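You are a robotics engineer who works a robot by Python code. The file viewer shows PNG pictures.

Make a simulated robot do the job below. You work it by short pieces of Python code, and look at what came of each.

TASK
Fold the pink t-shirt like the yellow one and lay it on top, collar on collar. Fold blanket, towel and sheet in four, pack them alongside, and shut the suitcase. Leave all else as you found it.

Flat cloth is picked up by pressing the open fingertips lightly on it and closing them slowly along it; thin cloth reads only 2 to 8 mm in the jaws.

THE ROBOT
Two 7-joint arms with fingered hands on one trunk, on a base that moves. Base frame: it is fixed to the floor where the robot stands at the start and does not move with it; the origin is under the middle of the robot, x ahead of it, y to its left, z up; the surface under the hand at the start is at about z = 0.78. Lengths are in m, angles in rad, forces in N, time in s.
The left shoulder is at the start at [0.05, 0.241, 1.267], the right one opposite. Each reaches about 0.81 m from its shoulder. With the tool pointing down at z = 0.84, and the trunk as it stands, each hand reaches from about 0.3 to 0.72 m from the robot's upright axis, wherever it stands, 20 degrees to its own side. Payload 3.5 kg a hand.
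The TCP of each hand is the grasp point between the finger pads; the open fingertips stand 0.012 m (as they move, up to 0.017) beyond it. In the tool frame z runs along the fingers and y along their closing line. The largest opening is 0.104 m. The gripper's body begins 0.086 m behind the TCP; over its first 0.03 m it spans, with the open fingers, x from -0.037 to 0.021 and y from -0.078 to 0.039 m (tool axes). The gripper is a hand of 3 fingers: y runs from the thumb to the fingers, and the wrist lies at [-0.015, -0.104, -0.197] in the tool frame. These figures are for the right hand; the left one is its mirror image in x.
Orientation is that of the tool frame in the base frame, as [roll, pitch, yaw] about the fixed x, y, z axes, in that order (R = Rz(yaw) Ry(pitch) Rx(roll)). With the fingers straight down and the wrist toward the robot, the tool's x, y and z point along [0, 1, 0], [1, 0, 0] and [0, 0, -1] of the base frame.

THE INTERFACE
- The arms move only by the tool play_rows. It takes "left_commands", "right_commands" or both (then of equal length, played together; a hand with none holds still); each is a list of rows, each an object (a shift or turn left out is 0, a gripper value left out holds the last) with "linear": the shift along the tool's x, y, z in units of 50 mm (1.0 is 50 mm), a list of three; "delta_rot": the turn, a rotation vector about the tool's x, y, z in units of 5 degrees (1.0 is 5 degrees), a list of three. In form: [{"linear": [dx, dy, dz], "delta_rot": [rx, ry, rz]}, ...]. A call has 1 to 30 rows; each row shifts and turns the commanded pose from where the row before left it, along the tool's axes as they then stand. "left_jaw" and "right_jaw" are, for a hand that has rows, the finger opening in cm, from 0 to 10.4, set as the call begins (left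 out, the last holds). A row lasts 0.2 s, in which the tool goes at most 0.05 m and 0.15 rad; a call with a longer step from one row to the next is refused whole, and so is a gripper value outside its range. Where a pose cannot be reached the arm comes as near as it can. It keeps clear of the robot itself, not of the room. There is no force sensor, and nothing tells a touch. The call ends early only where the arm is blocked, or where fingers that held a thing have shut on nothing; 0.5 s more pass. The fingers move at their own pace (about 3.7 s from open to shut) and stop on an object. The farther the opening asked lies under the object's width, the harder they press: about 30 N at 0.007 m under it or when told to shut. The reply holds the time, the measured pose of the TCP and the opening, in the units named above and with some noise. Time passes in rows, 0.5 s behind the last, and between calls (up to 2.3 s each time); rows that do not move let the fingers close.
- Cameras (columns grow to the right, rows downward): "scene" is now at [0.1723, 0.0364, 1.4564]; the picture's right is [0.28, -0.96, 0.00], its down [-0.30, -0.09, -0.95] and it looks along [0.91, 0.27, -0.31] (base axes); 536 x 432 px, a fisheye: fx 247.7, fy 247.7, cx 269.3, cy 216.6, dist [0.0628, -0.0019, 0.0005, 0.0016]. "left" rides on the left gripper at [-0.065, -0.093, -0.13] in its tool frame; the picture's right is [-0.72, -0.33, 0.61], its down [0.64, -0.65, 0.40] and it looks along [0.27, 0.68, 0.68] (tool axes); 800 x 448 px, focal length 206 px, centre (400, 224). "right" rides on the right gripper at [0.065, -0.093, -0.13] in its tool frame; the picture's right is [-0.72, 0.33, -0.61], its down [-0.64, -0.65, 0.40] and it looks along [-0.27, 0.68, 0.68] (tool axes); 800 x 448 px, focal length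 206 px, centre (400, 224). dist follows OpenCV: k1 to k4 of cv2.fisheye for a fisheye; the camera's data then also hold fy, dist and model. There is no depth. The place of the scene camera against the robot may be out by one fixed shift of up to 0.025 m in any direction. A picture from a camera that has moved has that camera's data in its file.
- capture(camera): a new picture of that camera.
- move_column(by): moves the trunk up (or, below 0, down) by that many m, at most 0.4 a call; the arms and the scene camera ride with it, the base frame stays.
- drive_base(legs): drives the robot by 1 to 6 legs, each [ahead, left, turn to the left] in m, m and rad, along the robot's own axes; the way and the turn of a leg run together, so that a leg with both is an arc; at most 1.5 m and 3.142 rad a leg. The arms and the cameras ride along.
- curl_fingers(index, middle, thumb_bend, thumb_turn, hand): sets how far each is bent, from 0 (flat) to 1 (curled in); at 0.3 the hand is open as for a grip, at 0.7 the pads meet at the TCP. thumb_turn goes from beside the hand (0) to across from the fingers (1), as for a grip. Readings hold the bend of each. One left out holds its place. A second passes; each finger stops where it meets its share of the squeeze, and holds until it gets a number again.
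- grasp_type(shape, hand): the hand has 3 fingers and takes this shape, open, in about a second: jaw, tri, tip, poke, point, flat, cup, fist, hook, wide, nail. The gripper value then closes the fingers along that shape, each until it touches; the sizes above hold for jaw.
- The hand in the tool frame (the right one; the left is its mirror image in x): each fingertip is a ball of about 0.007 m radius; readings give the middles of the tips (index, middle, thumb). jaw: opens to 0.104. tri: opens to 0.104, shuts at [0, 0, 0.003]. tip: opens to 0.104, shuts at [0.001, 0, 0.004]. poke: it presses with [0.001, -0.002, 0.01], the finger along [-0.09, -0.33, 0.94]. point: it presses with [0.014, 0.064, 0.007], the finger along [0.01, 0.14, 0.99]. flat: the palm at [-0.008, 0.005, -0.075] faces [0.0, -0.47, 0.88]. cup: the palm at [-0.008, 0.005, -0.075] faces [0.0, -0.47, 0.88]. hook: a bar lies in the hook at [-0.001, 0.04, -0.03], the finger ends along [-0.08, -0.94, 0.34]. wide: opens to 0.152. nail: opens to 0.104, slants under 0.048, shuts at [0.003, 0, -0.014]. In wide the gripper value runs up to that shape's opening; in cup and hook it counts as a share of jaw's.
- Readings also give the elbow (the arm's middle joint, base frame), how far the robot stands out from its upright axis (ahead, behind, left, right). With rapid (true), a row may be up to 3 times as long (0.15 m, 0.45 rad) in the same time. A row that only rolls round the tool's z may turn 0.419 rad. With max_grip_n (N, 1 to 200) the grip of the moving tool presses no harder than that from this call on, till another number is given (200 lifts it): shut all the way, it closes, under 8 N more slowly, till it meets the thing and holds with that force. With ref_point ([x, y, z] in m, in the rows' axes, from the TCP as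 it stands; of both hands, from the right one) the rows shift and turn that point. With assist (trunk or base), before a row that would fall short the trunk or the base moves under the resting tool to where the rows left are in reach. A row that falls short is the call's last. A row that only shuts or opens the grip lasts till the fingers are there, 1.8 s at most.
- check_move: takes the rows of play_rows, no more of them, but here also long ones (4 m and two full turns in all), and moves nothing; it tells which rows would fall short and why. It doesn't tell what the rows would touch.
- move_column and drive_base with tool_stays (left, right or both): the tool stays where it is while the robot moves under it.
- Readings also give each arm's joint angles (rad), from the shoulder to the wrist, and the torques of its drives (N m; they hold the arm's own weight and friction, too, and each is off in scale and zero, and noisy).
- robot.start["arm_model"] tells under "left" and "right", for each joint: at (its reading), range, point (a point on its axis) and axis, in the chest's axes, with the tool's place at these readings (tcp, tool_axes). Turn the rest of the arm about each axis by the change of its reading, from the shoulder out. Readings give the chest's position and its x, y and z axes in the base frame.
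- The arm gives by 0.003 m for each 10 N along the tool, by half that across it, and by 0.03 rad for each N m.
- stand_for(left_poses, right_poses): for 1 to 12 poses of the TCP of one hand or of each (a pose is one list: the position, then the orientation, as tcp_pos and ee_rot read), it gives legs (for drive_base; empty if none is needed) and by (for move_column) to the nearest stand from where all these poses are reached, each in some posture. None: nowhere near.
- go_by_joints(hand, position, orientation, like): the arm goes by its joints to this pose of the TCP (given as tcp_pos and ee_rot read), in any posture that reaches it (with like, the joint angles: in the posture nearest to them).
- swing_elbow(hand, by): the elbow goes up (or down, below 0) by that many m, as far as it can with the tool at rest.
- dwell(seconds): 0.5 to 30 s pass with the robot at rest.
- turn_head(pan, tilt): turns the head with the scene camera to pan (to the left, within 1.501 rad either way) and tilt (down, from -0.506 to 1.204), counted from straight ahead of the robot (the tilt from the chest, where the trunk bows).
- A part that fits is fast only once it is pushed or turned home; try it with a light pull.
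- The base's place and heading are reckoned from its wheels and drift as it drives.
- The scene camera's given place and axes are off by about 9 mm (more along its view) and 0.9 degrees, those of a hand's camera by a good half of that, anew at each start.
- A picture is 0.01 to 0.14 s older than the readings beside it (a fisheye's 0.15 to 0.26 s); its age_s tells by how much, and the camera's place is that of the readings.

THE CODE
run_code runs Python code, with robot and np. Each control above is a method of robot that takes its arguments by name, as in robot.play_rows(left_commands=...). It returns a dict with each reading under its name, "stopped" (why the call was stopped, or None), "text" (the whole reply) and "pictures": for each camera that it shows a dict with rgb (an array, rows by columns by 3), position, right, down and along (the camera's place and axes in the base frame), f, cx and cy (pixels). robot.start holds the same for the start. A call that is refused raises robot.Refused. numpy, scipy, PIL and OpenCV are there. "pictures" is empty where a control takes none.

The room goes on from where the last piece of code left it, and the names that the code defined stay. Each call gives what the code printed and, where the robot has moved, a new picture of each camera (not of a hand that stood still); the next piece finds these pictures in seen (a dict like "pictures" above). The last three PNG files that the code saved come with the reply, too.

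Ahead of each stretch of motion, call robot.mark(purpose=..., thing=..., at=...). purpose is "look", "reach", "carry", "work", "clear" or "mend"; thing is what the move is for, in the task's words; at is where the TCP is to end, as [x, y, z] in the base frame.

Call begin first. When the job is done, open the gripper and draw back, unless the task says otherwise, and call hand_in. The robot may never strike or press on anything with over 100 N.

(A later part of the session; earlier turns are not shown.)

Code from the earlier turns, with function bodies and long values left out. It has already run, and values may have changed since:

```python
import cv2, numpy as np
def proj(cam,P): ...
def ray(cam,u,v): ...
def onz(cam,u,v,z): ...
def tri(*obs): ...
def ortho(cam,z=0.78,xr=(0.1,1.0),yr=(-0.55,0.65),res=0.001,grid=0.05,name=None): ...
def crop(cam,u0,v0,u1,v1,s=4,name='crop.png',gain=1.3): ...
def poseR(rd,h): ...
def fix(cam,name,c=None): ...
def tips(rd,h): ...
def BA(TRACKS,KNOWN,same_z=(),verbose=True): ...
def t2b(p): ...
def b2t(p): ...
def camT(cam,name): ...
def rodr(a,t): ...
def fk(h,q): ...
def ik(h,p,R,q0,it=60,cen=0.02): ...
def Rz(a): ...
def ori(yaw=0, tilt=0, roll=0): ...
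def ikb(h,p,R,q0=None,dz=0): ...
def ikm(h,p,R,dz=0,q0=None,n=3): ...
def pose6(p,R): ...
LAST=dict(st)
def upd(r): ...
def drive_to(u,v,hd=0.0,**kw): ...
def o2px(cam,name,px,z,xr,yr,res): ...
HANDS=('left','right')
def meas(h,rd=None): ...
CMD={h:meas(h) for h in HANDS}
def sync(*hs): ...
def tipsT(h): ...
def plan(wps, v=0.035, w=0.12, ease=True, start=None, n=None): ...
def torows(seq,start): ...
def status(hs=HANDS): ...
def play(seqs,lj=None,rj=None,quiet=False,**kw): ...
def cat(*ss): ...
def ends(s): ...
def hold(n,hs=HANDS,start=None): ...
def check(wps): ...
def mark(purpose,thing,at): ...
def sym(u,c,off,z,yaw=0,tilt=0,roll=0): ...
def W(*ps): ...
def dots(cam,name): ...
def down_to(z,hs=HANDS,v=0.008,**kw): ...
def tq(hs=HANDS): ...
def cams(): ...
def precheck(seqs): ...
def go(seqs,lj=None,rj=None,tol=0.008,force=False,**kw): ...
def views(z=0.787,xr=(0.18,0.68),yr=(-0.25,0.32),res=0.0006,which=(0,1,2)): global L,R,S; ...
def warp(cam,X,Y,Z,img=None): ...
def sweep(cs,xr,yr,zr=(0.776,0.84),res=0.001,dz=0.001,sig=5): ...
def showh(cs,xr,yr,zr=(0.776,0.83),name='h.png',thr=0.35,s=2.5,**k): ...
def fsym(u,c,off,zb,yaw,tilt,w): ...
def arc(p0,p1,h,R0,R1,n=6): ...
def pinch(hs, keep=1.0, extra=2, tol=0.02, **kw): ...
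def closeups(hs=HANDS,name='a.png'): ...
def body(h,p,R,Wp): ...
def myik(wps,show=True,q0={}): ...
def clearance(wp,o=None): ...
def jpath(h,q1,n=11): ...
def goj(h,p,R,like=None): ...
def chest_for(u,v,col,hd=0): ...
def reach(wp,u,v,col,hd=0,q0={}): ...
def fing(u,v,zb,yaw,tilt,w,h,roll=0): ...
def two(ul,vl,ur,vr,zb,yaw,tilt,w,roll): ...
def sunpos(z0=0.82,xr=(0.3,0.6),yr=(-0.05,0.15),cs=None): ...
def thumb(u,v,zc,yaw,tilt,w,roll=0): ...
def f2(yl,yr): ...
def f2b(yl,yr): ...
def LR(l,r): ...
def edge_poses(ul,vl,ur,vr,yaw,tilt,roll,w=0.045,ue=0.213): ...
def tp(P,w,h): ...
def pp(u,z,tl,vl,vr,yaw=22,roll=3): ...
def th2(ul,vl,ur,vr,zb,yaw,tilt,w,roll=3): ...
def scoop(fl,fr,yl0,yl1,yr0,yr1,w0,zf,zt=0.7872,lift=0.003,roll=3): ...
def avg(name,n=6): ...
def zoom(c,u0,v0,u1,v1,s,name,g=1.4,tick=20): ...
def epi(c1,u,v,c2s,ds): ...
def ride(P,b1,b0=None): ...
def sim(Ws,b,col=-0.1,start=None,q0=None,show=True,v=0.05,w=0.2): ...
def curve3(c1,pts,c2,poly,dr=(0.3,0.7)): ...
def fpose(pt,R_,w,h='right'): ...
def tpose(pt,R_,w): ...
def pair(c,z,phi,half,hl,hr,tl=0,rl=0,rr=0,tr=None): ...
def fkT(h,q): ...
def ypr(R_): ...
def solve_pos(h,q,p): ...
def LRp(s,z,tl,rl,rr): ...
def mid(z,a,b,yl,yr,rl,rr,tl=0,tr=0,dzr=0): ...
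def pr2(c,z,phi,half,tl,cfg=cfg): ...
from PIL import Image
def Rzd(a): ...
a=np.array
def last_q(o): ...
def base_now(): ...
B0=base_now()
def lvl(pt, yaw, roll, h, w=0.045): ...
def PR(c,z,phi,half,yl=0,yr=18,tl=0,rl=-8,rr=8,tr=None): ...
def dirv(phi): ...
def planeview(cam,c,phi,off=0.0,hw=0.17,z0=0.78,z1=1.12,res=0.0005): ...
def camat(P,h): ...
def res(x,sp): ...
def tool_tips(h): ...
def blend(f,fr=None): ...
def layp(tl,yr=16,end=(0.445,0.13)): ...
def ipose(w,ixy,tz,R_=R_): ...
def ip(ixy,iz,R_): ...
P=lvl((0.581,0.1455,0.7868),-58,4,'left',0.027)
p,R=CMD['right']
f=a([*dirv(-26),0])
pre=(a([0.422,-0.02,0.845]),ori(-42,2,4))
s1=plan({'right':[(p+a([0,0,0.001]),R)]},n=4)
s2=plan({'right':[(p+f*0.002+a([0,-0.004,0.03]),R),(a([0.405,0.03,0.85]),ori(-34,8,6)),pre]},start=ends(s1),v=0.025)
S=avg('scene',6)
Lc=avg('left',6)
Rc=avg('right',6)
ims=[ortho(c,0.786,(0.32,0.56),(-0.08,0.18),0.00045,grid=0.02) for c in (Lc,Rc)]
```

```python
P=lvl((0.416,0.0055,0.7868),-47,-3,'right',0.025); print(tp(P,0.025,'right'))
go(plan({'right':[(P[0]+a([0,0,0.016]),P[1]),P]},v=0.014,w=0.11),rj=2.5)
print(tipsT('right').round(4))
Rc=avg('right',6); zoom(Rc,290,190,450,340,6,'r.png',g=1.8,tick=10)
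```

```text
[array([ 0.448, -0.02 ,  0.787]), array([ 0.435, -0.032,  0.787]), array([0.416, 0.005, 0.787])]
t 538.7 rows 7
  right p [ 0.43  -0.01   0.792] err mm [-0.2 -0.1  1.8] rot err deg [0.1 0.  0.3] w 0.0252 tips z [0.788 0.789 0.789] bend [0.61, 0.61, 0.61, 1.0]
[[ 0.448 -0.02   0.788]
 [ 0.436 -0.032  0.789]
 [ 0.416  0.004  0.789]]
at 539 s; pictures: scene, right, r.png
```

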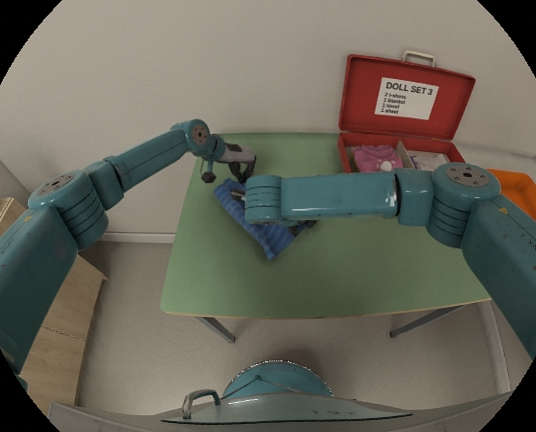

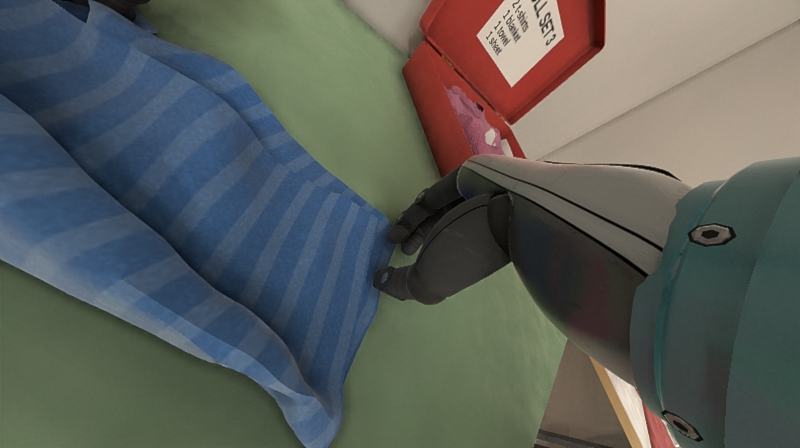

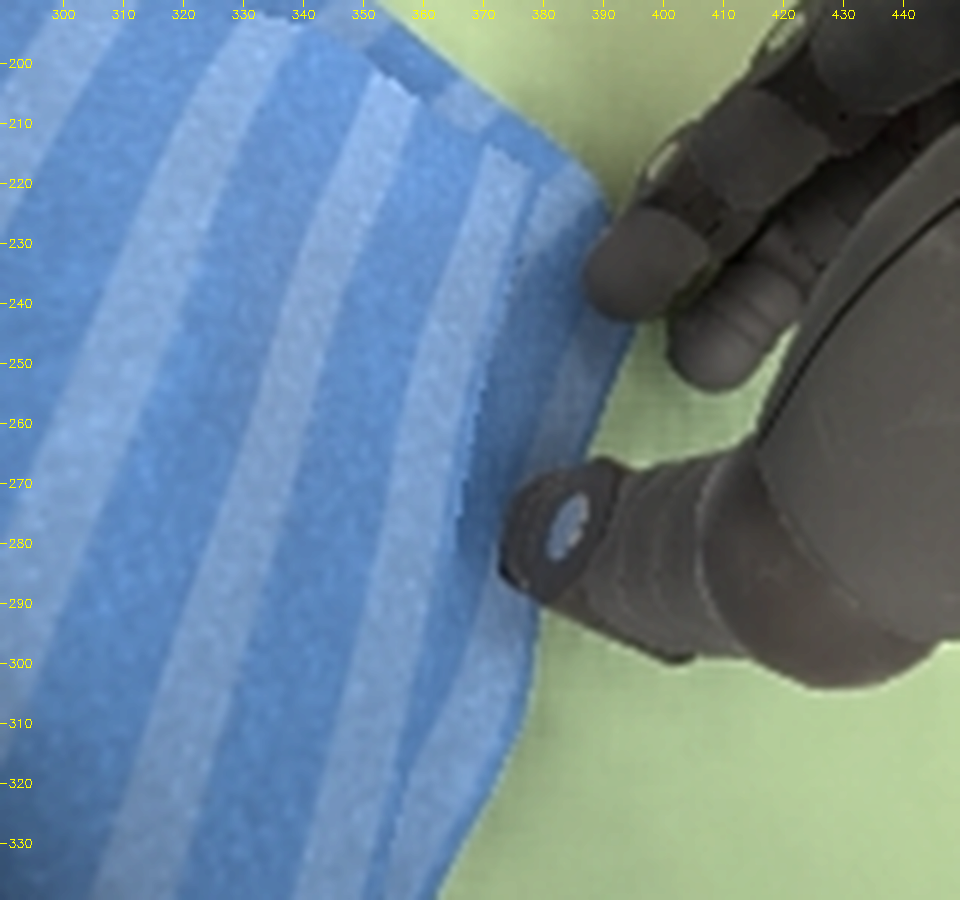

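```python
CMD['right']=(CMD['right'][0]-a([0,0,0.0005]),CMD['right'][1])
pinch(('right',),keep=-0.2,max_grip_n=15)
print(LAST['right_fingertips'],tipsT('right').round(4))
Rc=avg('right',6); zoom(Rc,290,190,450,340,6,'r.png',g=1.8,tick=10)
Lc=avg('left',6); zoom(Lc,520,0,700,110,6,'l.png',g=1.8,tick=10)
```

```text
t 541.7 rows 6
  right p [ 0.432 -0.011  0.791] err mm [-0.4  0.4  1.8] rot err deg [ 0.  -0.1  0.3] w 0.0 tips z [0.788 0.789 0.789] bend [0.7, 0.72, 0.71, 1.0]
[[0.006, 0.0017, 0.0035], [-0.0113, -0.0005, 0.0034], [-0.0023, -0.0057, 0.0023]] [[ 0.437 -0.008  0.788]
 [ 0.423 -0.019  0.789]
 [ 0.426 -0.009  0.789]]
at 542 s; pictures: scene, right, r.png, l.png
```

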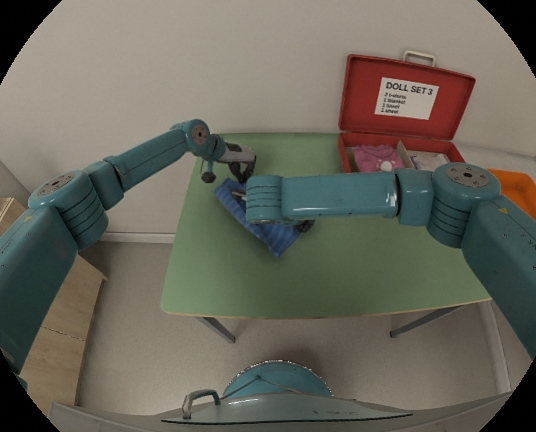

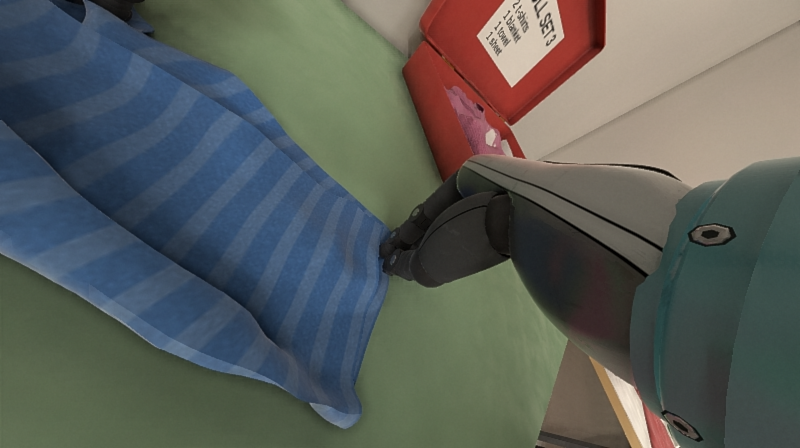

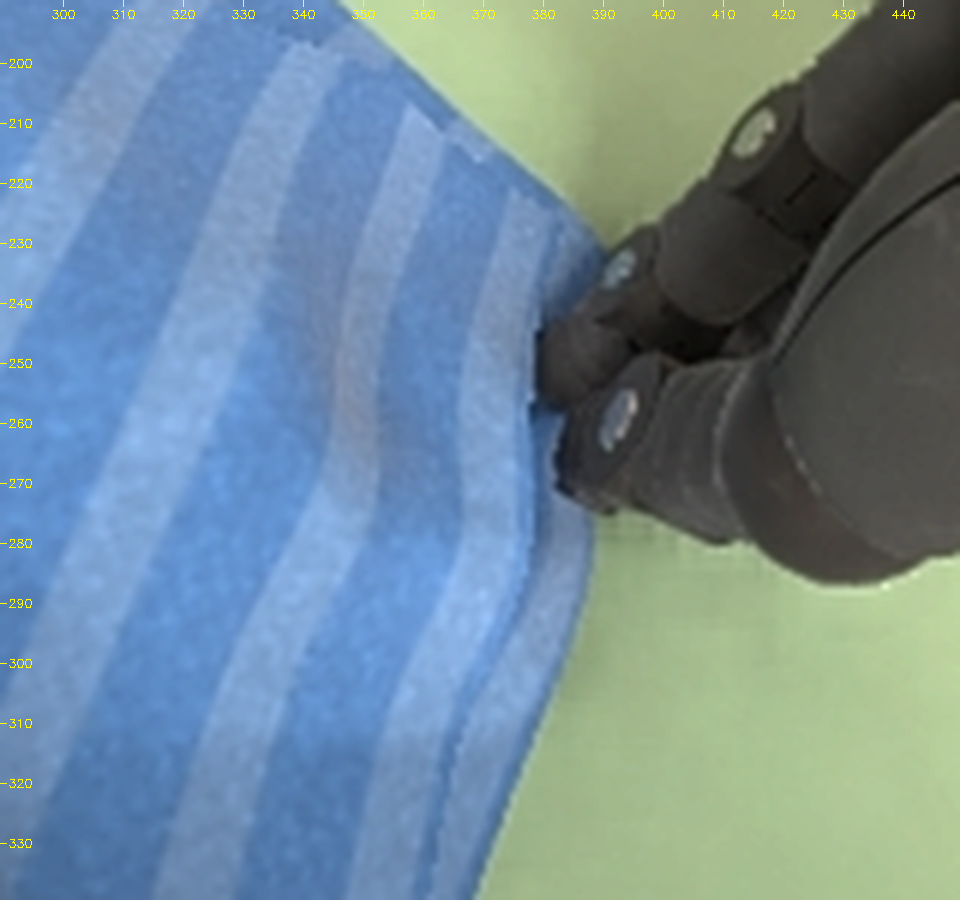

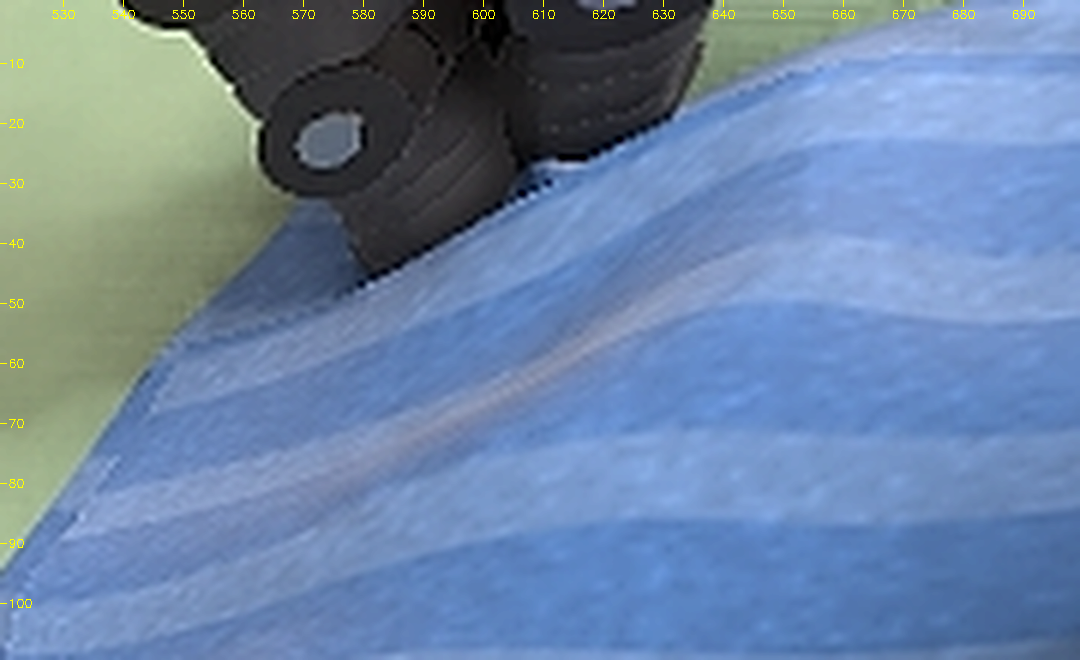

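```python
f=a([*dirv(-45),0])
T_={h:(CMD[h][0]+a([0,0,0.03])-f*0.004,CMD[h][1]) for h in HANDS}
mark('work','sheet',(0.6,0.12,1.06))
go(plan(W(T_),n=5))
print(LAST['left_fingertips'],LAST['right_fingertips'])
Rc=avg('right',6); zoom(Rc,290,190,450,340,6,'r.png',g=1.8,tick=10)
Lc=avg('left',6); zoom(Lc,340,0,700,340,3,'l.png',g=1.8,tick=20)
```

```text
t 543.2 rows 5
  left p [0.583 0.139 0.821] err mm [-1.  -0.   0.4] rot err deg [-0.  -0.2 -0. ] w 0.0 tips z [0.816 0.819 0.818] bend [0.7, 0.71, 0.7, 1.0]
  right p [ 0.429 -0.009  0.82 ] err mm [-0.1 -0.7 -0.1] rot err deg [-0.1 -0.1  0.3] w 0.0 tips z [0.817 0.817 0.817] bend [0.71, 0.72, 0.71, 1.0]
[[-0.0061, 0.0044, 0.004], [0.0108, 0.003, 0.0024], [0.0013, -0.0052, 0.0029]] [[0.0063, 0.0006, 0.0026], [-0.0113, -0.0005, 0.0034], [-0.0023, -0.0057, 0.0023]]
at 544 s; pictures: scene, right, left, r.png, l.png
```

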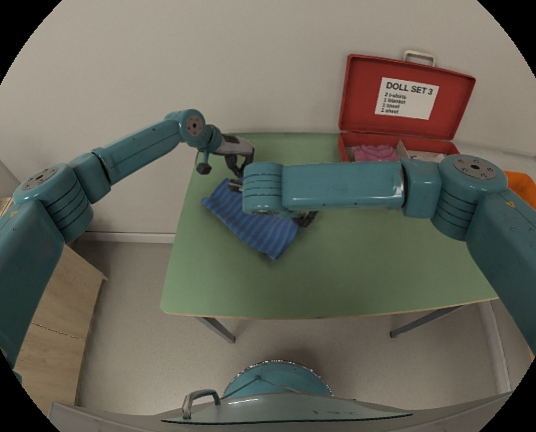

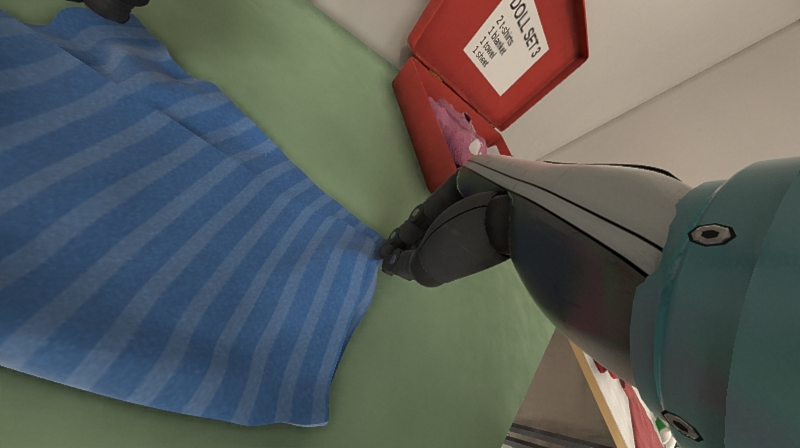

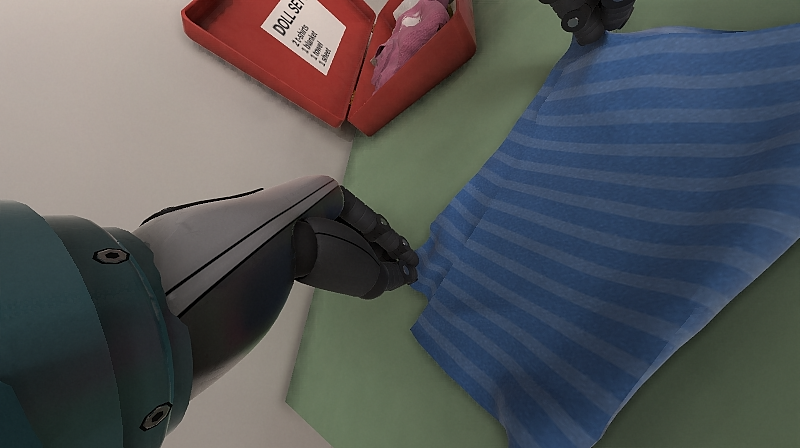

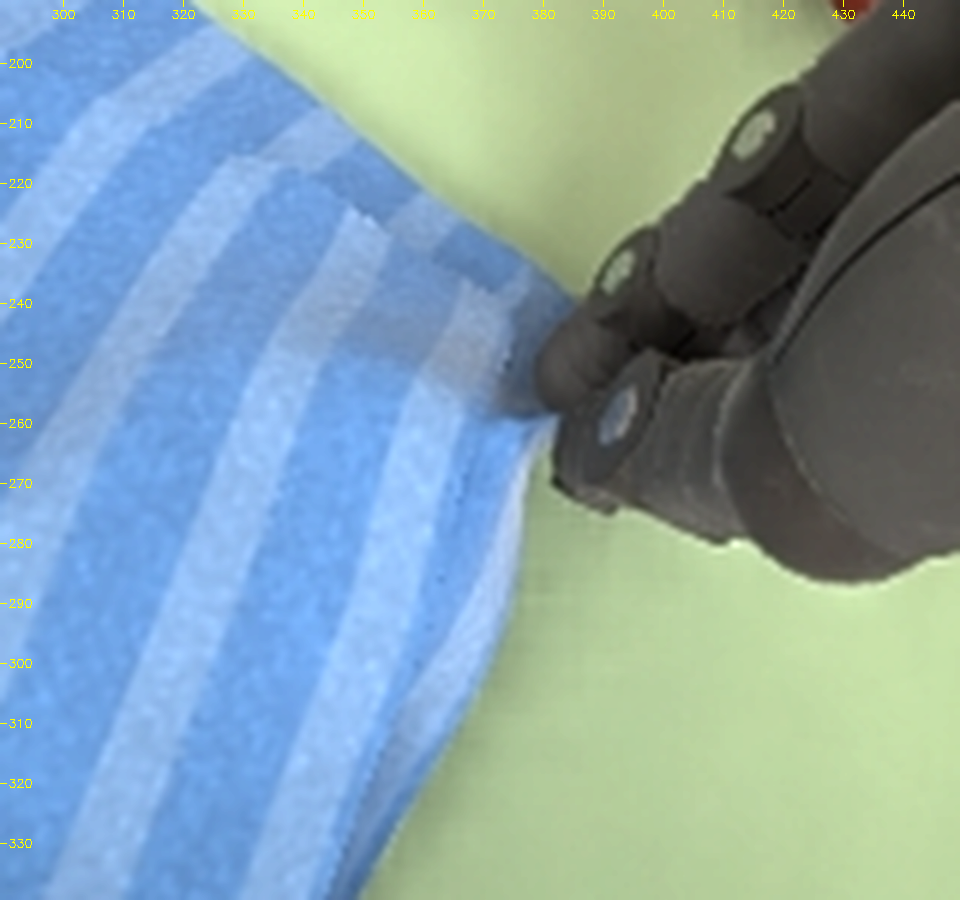

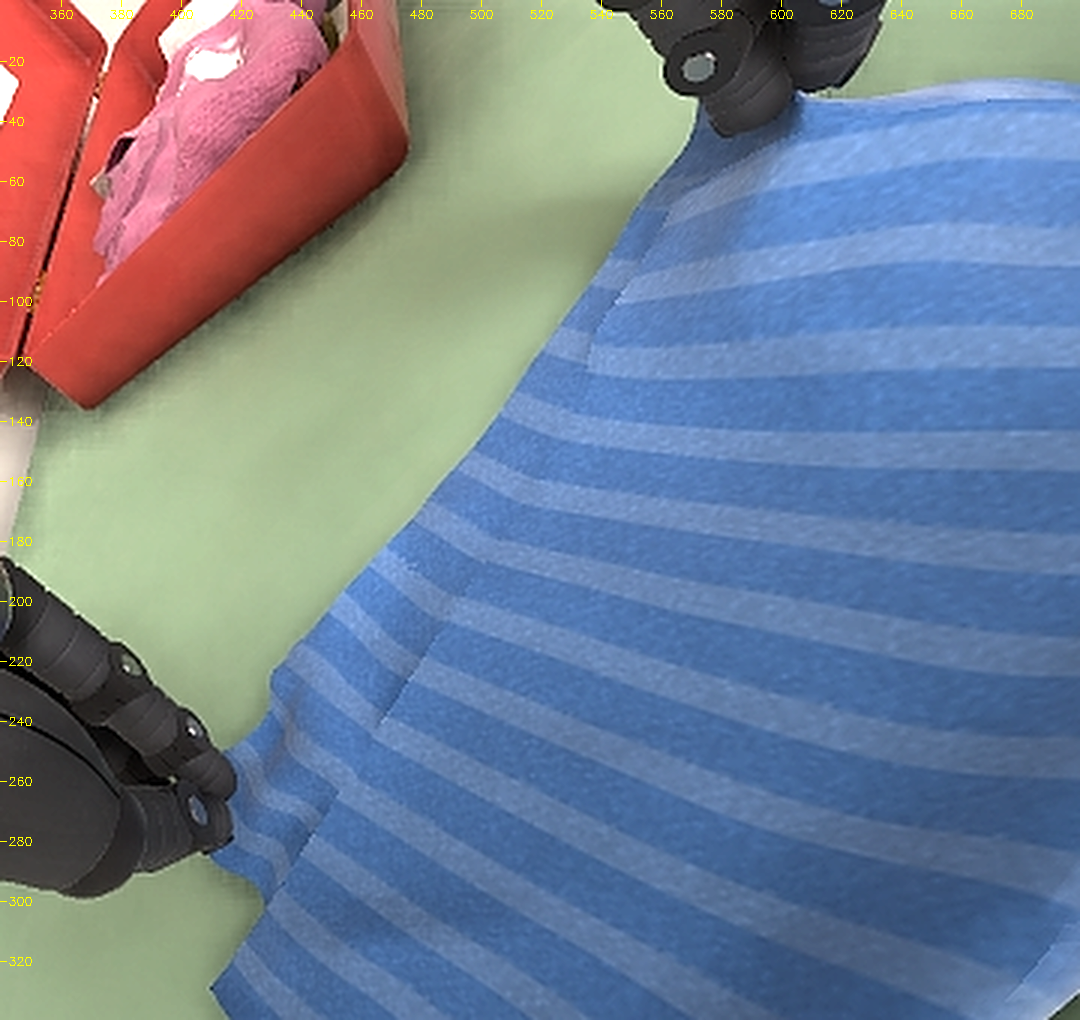

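```python
def Q2(c,z,half=0.109,tl=0,phi=-45,yl=-7,yr=4): return PR(c,z,phi,half,yl=yl,yr=yr,tl=tl,rl=0,rr=2)
lift=[Q2((0.482,0.089),0.90,0.108,yl=-10,yr=0),Q2((0.478,0.093),0.975,0.109),Q2((0.51,0.062),1.045,0.110,tl=5),Q2((0.55,0.022),1.08,0.111,tl=10)]
o=sim(lift,B0,start=CMD)
layf=[Q2((0.545,0.027),1.045,0.111,tl=10),Q2((0.50,0.072),0.985,0.111,tl=5),Q2((0.452,0.12),0.915,0.111),Q2((0.485,0.087),0.885,0.111),Q2((0.52,0.052),0.84,0.111),Q2((0.535,0.037),0.803,0.111)]
o2=sim(layf,B0,start=lift[-1],q0=last_q(o))
```

```text
l 83 89 93 94 86 75 56
   r 34 34 34 34 34 34 35
   c  5  6  7  7  7  7  7
   l 66 81 94 99 99 83 63 --
   r 38 38 38 38 37 45 38 34
   c  7  7  7  7  7  7  7  7
at 544 s; pictures: none, as the robot has not moved
```

```python
lift=[Q2((0.482,0.089),0.90,0.108,yl=-10,yr=0),Q2((0.475,0.093),0.975,0.109),Q2((0.50,0.06),1.045,0.110,tl=5),Q2((0.535,0.015),1.08,0.110,tl=10)]
go(plan(W(*lift),v=0.02,w=0.08))
print(LAST['left_fingertips'],LAST['right_fingertips'])
S=avg('scene',6); Lc=avg('left',4); Rc=avg('right',4)
im=np.hstack([planeview(c,(0.535,0.015),-45,z1=1.12,res=0.0006) for c in (S,Rc)]); Image.fromarray(im).save('pv.png')
zoom(S,200,50,400,250,5,'s.png')
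```

```text
t 548.5 rows 19
  left p [0.611 0.093 1.08 ] err mm [-1.6  0.4  0. ] rot err deg [ 0.3 -0.2 -0.1] w 0.0 tips z [1.077 1.077 1.076] bend [0.7, 0.71, 0.7, 1.0]
  right p [ 0.457 -0.063  1.08 ] err mm [-0.6 -0.1  0.2] rot err deg [-0.1  0.2  0.4] w 0.0 tips z [1.077 1.077 1.077] bend [0.71, 0.72, 0.7, 1.0]
[[-0.0073, 0.0037, 0.0038], [0.0112, 0.0027, 0.0038], [0.0013, -0.0052, 0.0029]] [[0.0053, -0.0003, 0.0036], [-0.0106, 0.0002, 0.0031], [-0.0033, -0.006, 0.0018]]
at 550 s; pictures: scene, right, left, pv.png, s.png
```

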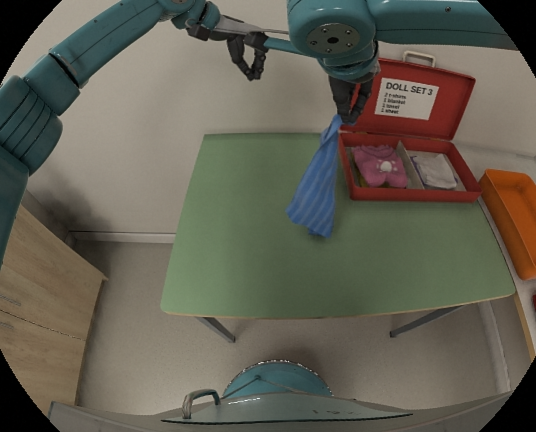

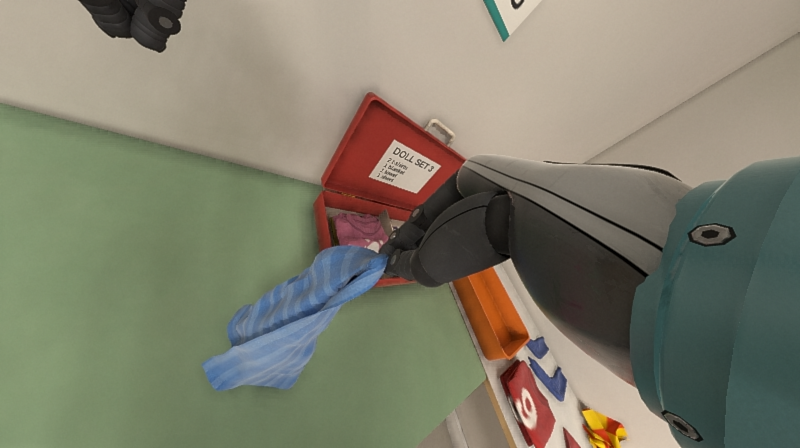

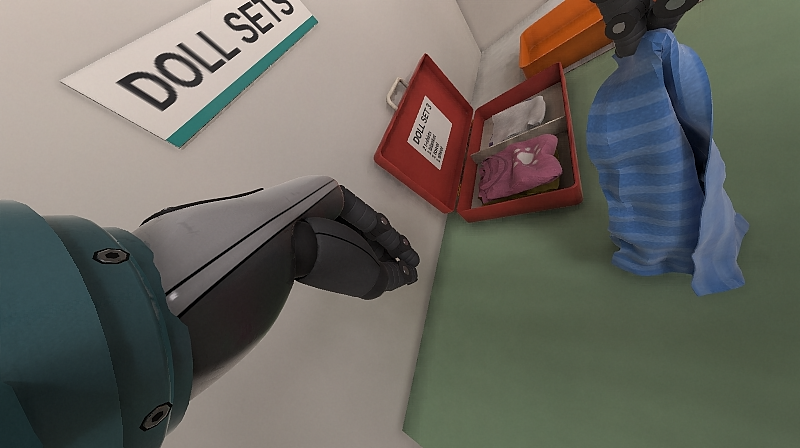

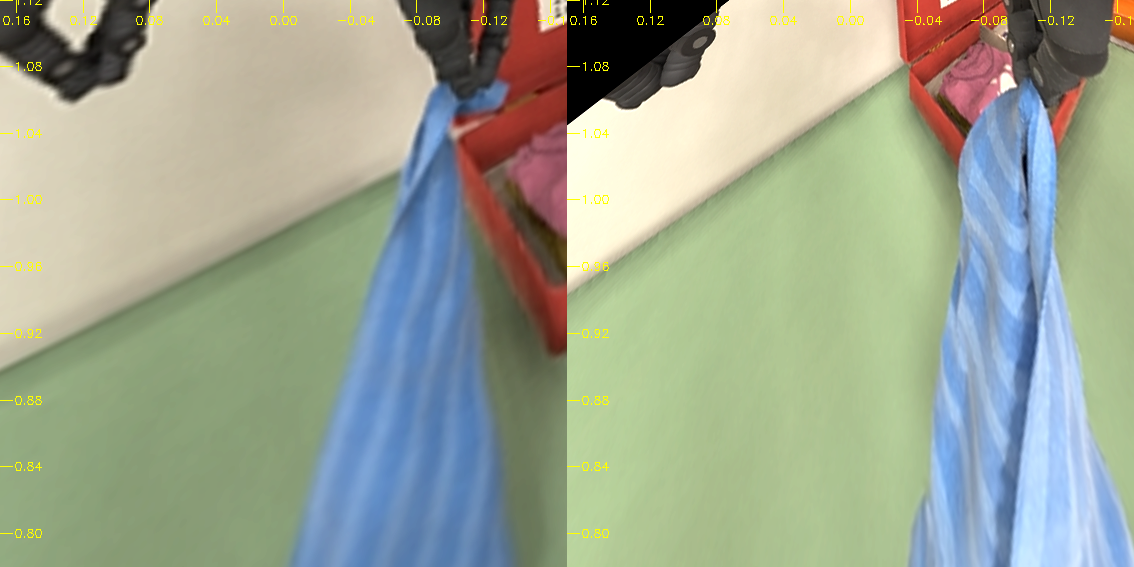

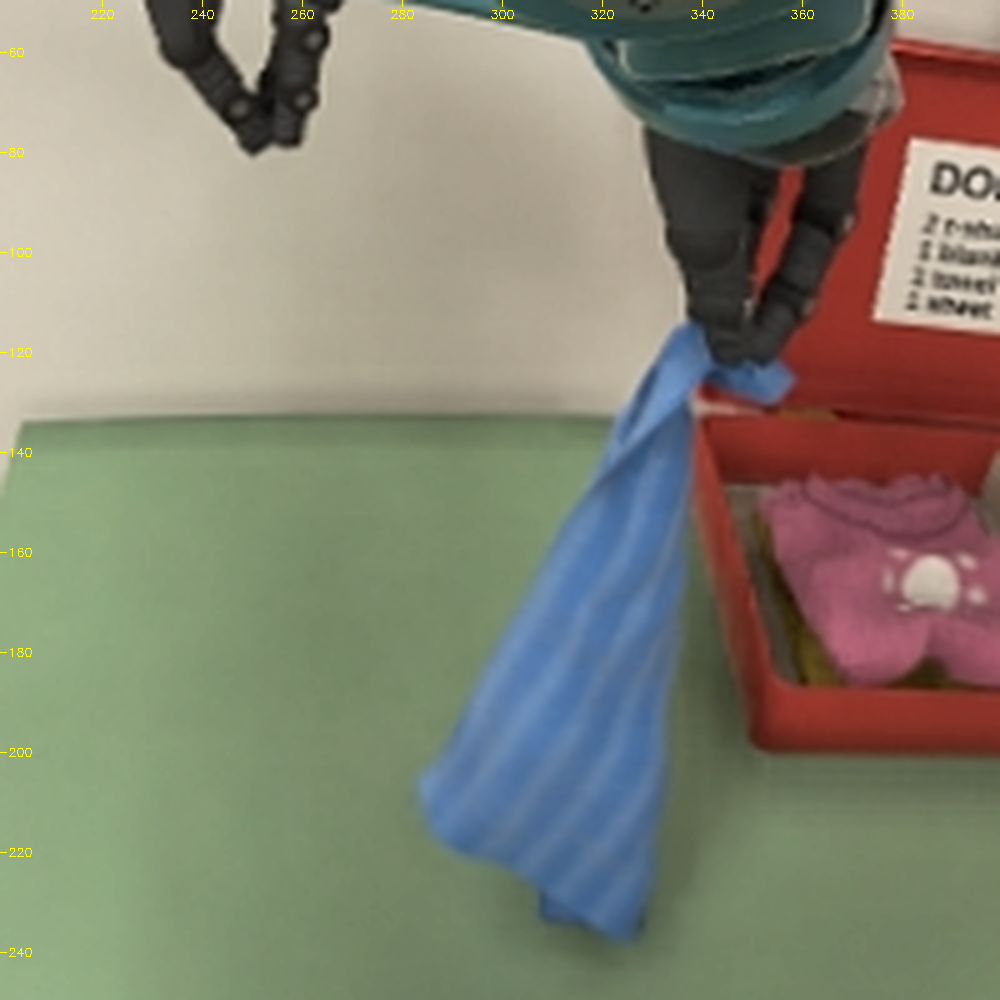

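```python
S=avg('scene',10); Lc=avg('left',8); Rc=avg('right',8)
zoom(Lc,570,0,790,310,3.5,'l.png',g=1.9,tick=10)
zoom(Rc,190,225,410,405,5,'r.png',g=1.4,tick=10)
zoom(S,270,180,350,250,12,'s.png',g=1.7,tick=10)
print(Lc['position'].round(3),Rc['position'].round(3))
```

```text
[0.488 0.143 1.191] [0.404 0.054 1.188]
at 550 s; pictures: l.png, r.png, s.png
```

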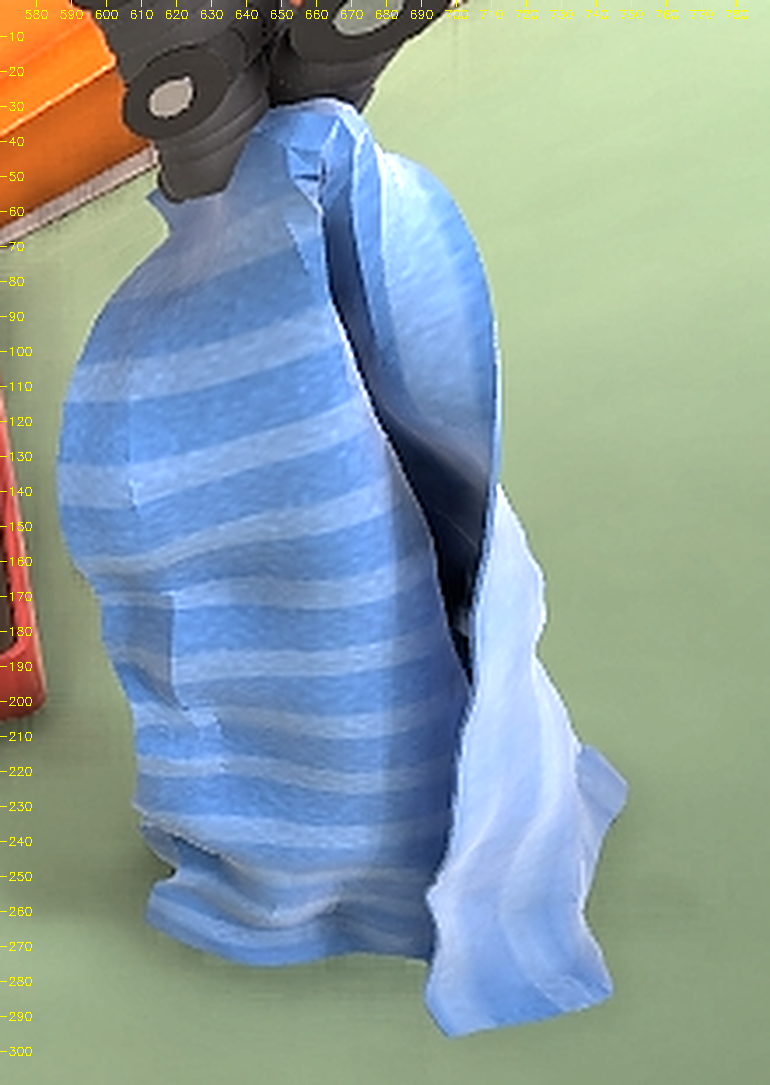

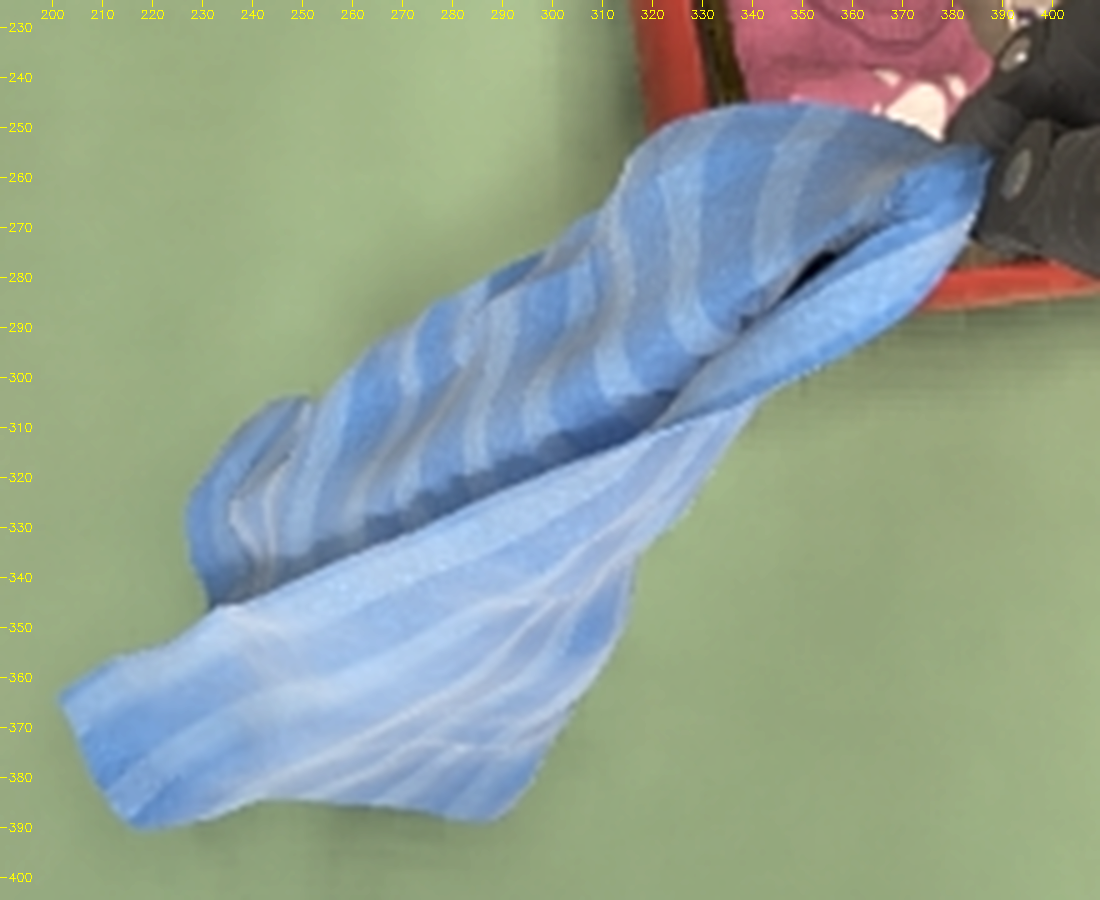

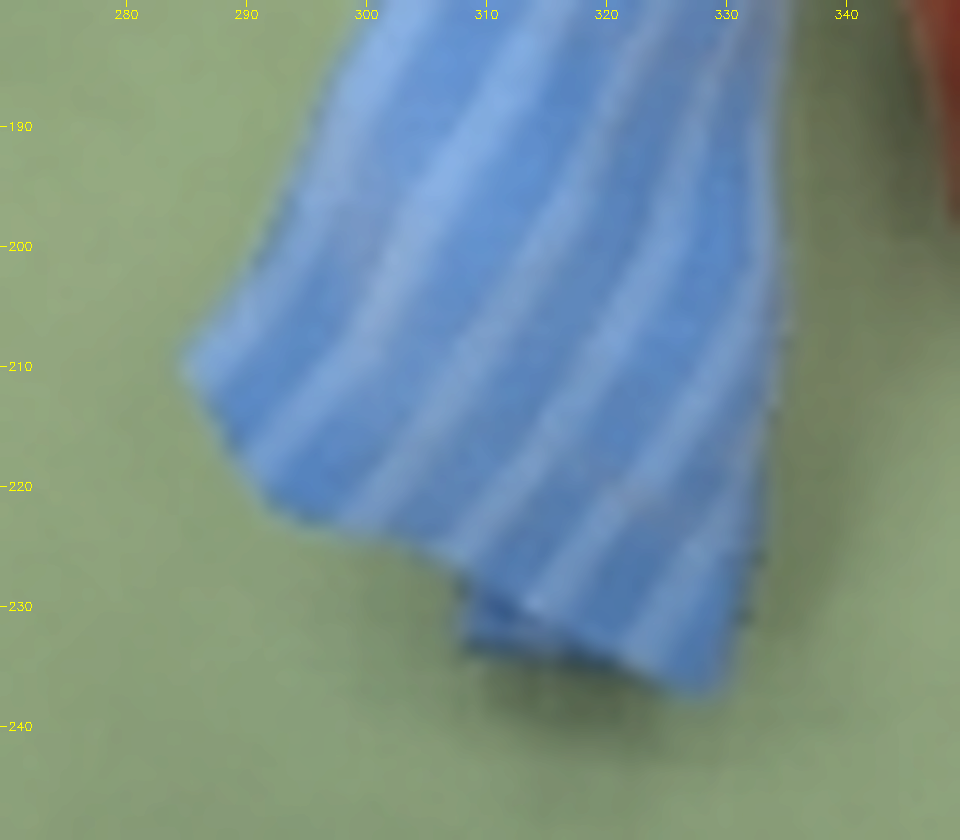

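```python
T=tri((S,284,210),(Lc,698,296),(Rc,202,364)); print('T',T)
K=tri((S,293.5,197),(Lc,692,254),(Rc,233,345)); print('edge',K)
H1=tri((S,290.5,219.5),(Lc,737,287),(Rc,214,388)); print('hem stripe2',H1)
H2=tri((S,299,223.5),(Lc,736,262),(Rc,236,386)); print('hem stripe3?',H2)
H3=tri((S,328,237),(Lc,748,224),(Rc,288,389)); print('hem far',H3)
print('M',tri((Lc,611,261),(Rc,249,304)))
print('Mflank',tri((Lc,693,274),(Rc,231,345)))
print('edge twist',tri((S,317,151),(Lc,705,190),(Rc,320,311)))
print(tipsT('right').round(3))
```

```text
T (array([0.439, 0.032, 0.845]), [0.0012, 0.0008, 0.0011])
edge (array([0.441, 0.012, 0.892]), [0.0043, 0.004, 0.0039])
hem stripe2 (array([0.414, 0.02 , 0.843]), [0.0004, 0.0004, 0.0002])
hem stripe3? (array([ 0.408, -0.001,  0.841]), [0.0031, 0.0042, 0.0019])
hem far (array([ 0.384, -0.062,  0.815]), [0.0028, 0.0015, 0.0013])
M (array([ 0.495, -0.008,  0.849]), [0.0019, 0.0019])
Mflank (array([0.444, 0.016, 0.875]), [0.0056, 0.0056])
edge twist (array([ 0.442, -0.015,  1.001]), [0.0098, 0.0238, 0.0158])
[[ 0.46  -0.059  1.077]
 [ 0.45  -0.071  1.077]
 [ 0.45  -0.062  1.077]]
at 550 s; pictures: none, as the robot has not moved
```

```python
G=a([0.421,0.0155,0.860])
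for yaw,tl,rl in ((-60,-10,-68),(-55,-10,-62),(-50,-10,-65),(-45,-10,-70),(-60,0,-58)):
    R_=ori(yaw,tl,rl); p=G-R_@a([0,0,0.004]); pre=p-R_[:,2]*0.055
    print(yaw,tl,rl,R_[:,1].round(2),R_[:,2].round(2))
    sim([LR((pre+a([0.02,0.03,0.06]),ori(yaw,tl,rl+15)),CMD['right']),LR((pre,R_),CMD['right']),LR((p,R_),CMD['right'])],B0,start=CMD)
for l,r in (((640,274),(229,325)),((660,274),(228,333)),((625,269),(238,311))): print(tri((Lc,*l),(Rc,*r)))
```

```text
-60 -10 -68 [ 0.49 -0.85 -0.17] [-0.84 -0.41 -0.37]
   l 64 62 54 20 -- -- -- --
   r 34 34 34 34 34 34 34 34
   c  7  8  9 10 13 16 18 17
-55 -10 -62 [ 0.56 -0.81 -0.17] [-0.77 -0.44 -0.46]
   l 67 69 67 63 47 -- -- --
   r 34 34 34 34 34 34 34 34
   c  7  7  8  9 11 14 17  9
-50 -10 -65 [ 0.63 -0.75 -0.17] [-0.74 -0.53 -0.42]
   l 68 71 72 70 65 47 21 60
   r 34 34 34 34 34 34 34 34
   c  7  7  8  9 12 15 18 17
-45 -10 -70 [ 0.7  -0.7  -0.17] [-0.71 -0.62 -0.34]
   l 69 73 75 76 68 59 49 55
   r 34 34 34 34 34 34 34 34
   c  7  7  8 10 12 16 19 19
-60 0 -58 [ 0.5  -0.87  0.  ] [-0.73 -0.42 -0.53]
   l 71 73 71 63 27 -- 48
   r 34 34 34 34 34 34 34
   c  7  8  9 11 14 16 16
(array([0.473, 0.012, 0.853]), [0.0006, 0.0006])
(array([0.461, 0.015, 0.865]), [0.0022, 0.0022])
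(array([0.486, 0.006, 0.857]), [0.0027, 0.0027])
at 550 s; pictures: none, as the robot has not moved
```

```python
R_=ori(-48,-8,-66); w=0.026
Fp=a([0.430,0.003,0.859]); Pg=fpose(Fp,R_,w,'left'); pre=(Pg[0]-R_[:,2]*0.05,R_)
print(tp(Pg,w,'left'),tp(pre,w,'left'))
mid=(pre[0]+a([0.035,0.025,0.06]),ori(-49,-2,-46))
sim([LR(mid,CMD['right']),LR(pre,CMD['right']),LR(Pg,CMD['right'])],B0,start=CMD)
mark('mend','sheet',Pg[0])
go(plan({'left':[mid,pre]},v=0.03,w=0.11),lj=2.6)
S=avg('scene',6); Lc=avg('left',6); Rc=avg('right',6)
zoom(Lc,350,130,620,380,4,'l.png',g=1.7,tick=10)
zoom(Rc,150,260,330,405,6,'r.png',g=1.4,tick=10)
print(tipsT('left').round(3))
```

```text
[array([0.428, 0.   , 0.867]), array([0.432, 0.006, 0.852]), array([0.403, 0.033, 0.868])] [array([0.464, 0.029, 0.888]), array([0.468, 0.035, 0.872]), array([0.439, 0.061, 0.888])]
   l 70 74 75 75 68 60 54 58
   r 34 34 34 34 34 34 34 34
   c  7  8  9 10 13 15 18 17
t 552.7 rows 14
  left p [0.453 0.048 0.885] err mm [-1.7  0.1 -1. ] rot err deg [ 0.  -0.2 -0.2] w 0.0259 tips z [0.886 0.872 0.887] bend [0.6, 0.6, 0.6, 1.0]
[[0.462 0.028 0.886]
 [0.466 0.034 0.872]
 [0.437 0.06  0.887]]
at 553 s; pictures: scene, left, l.png, r.png
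```

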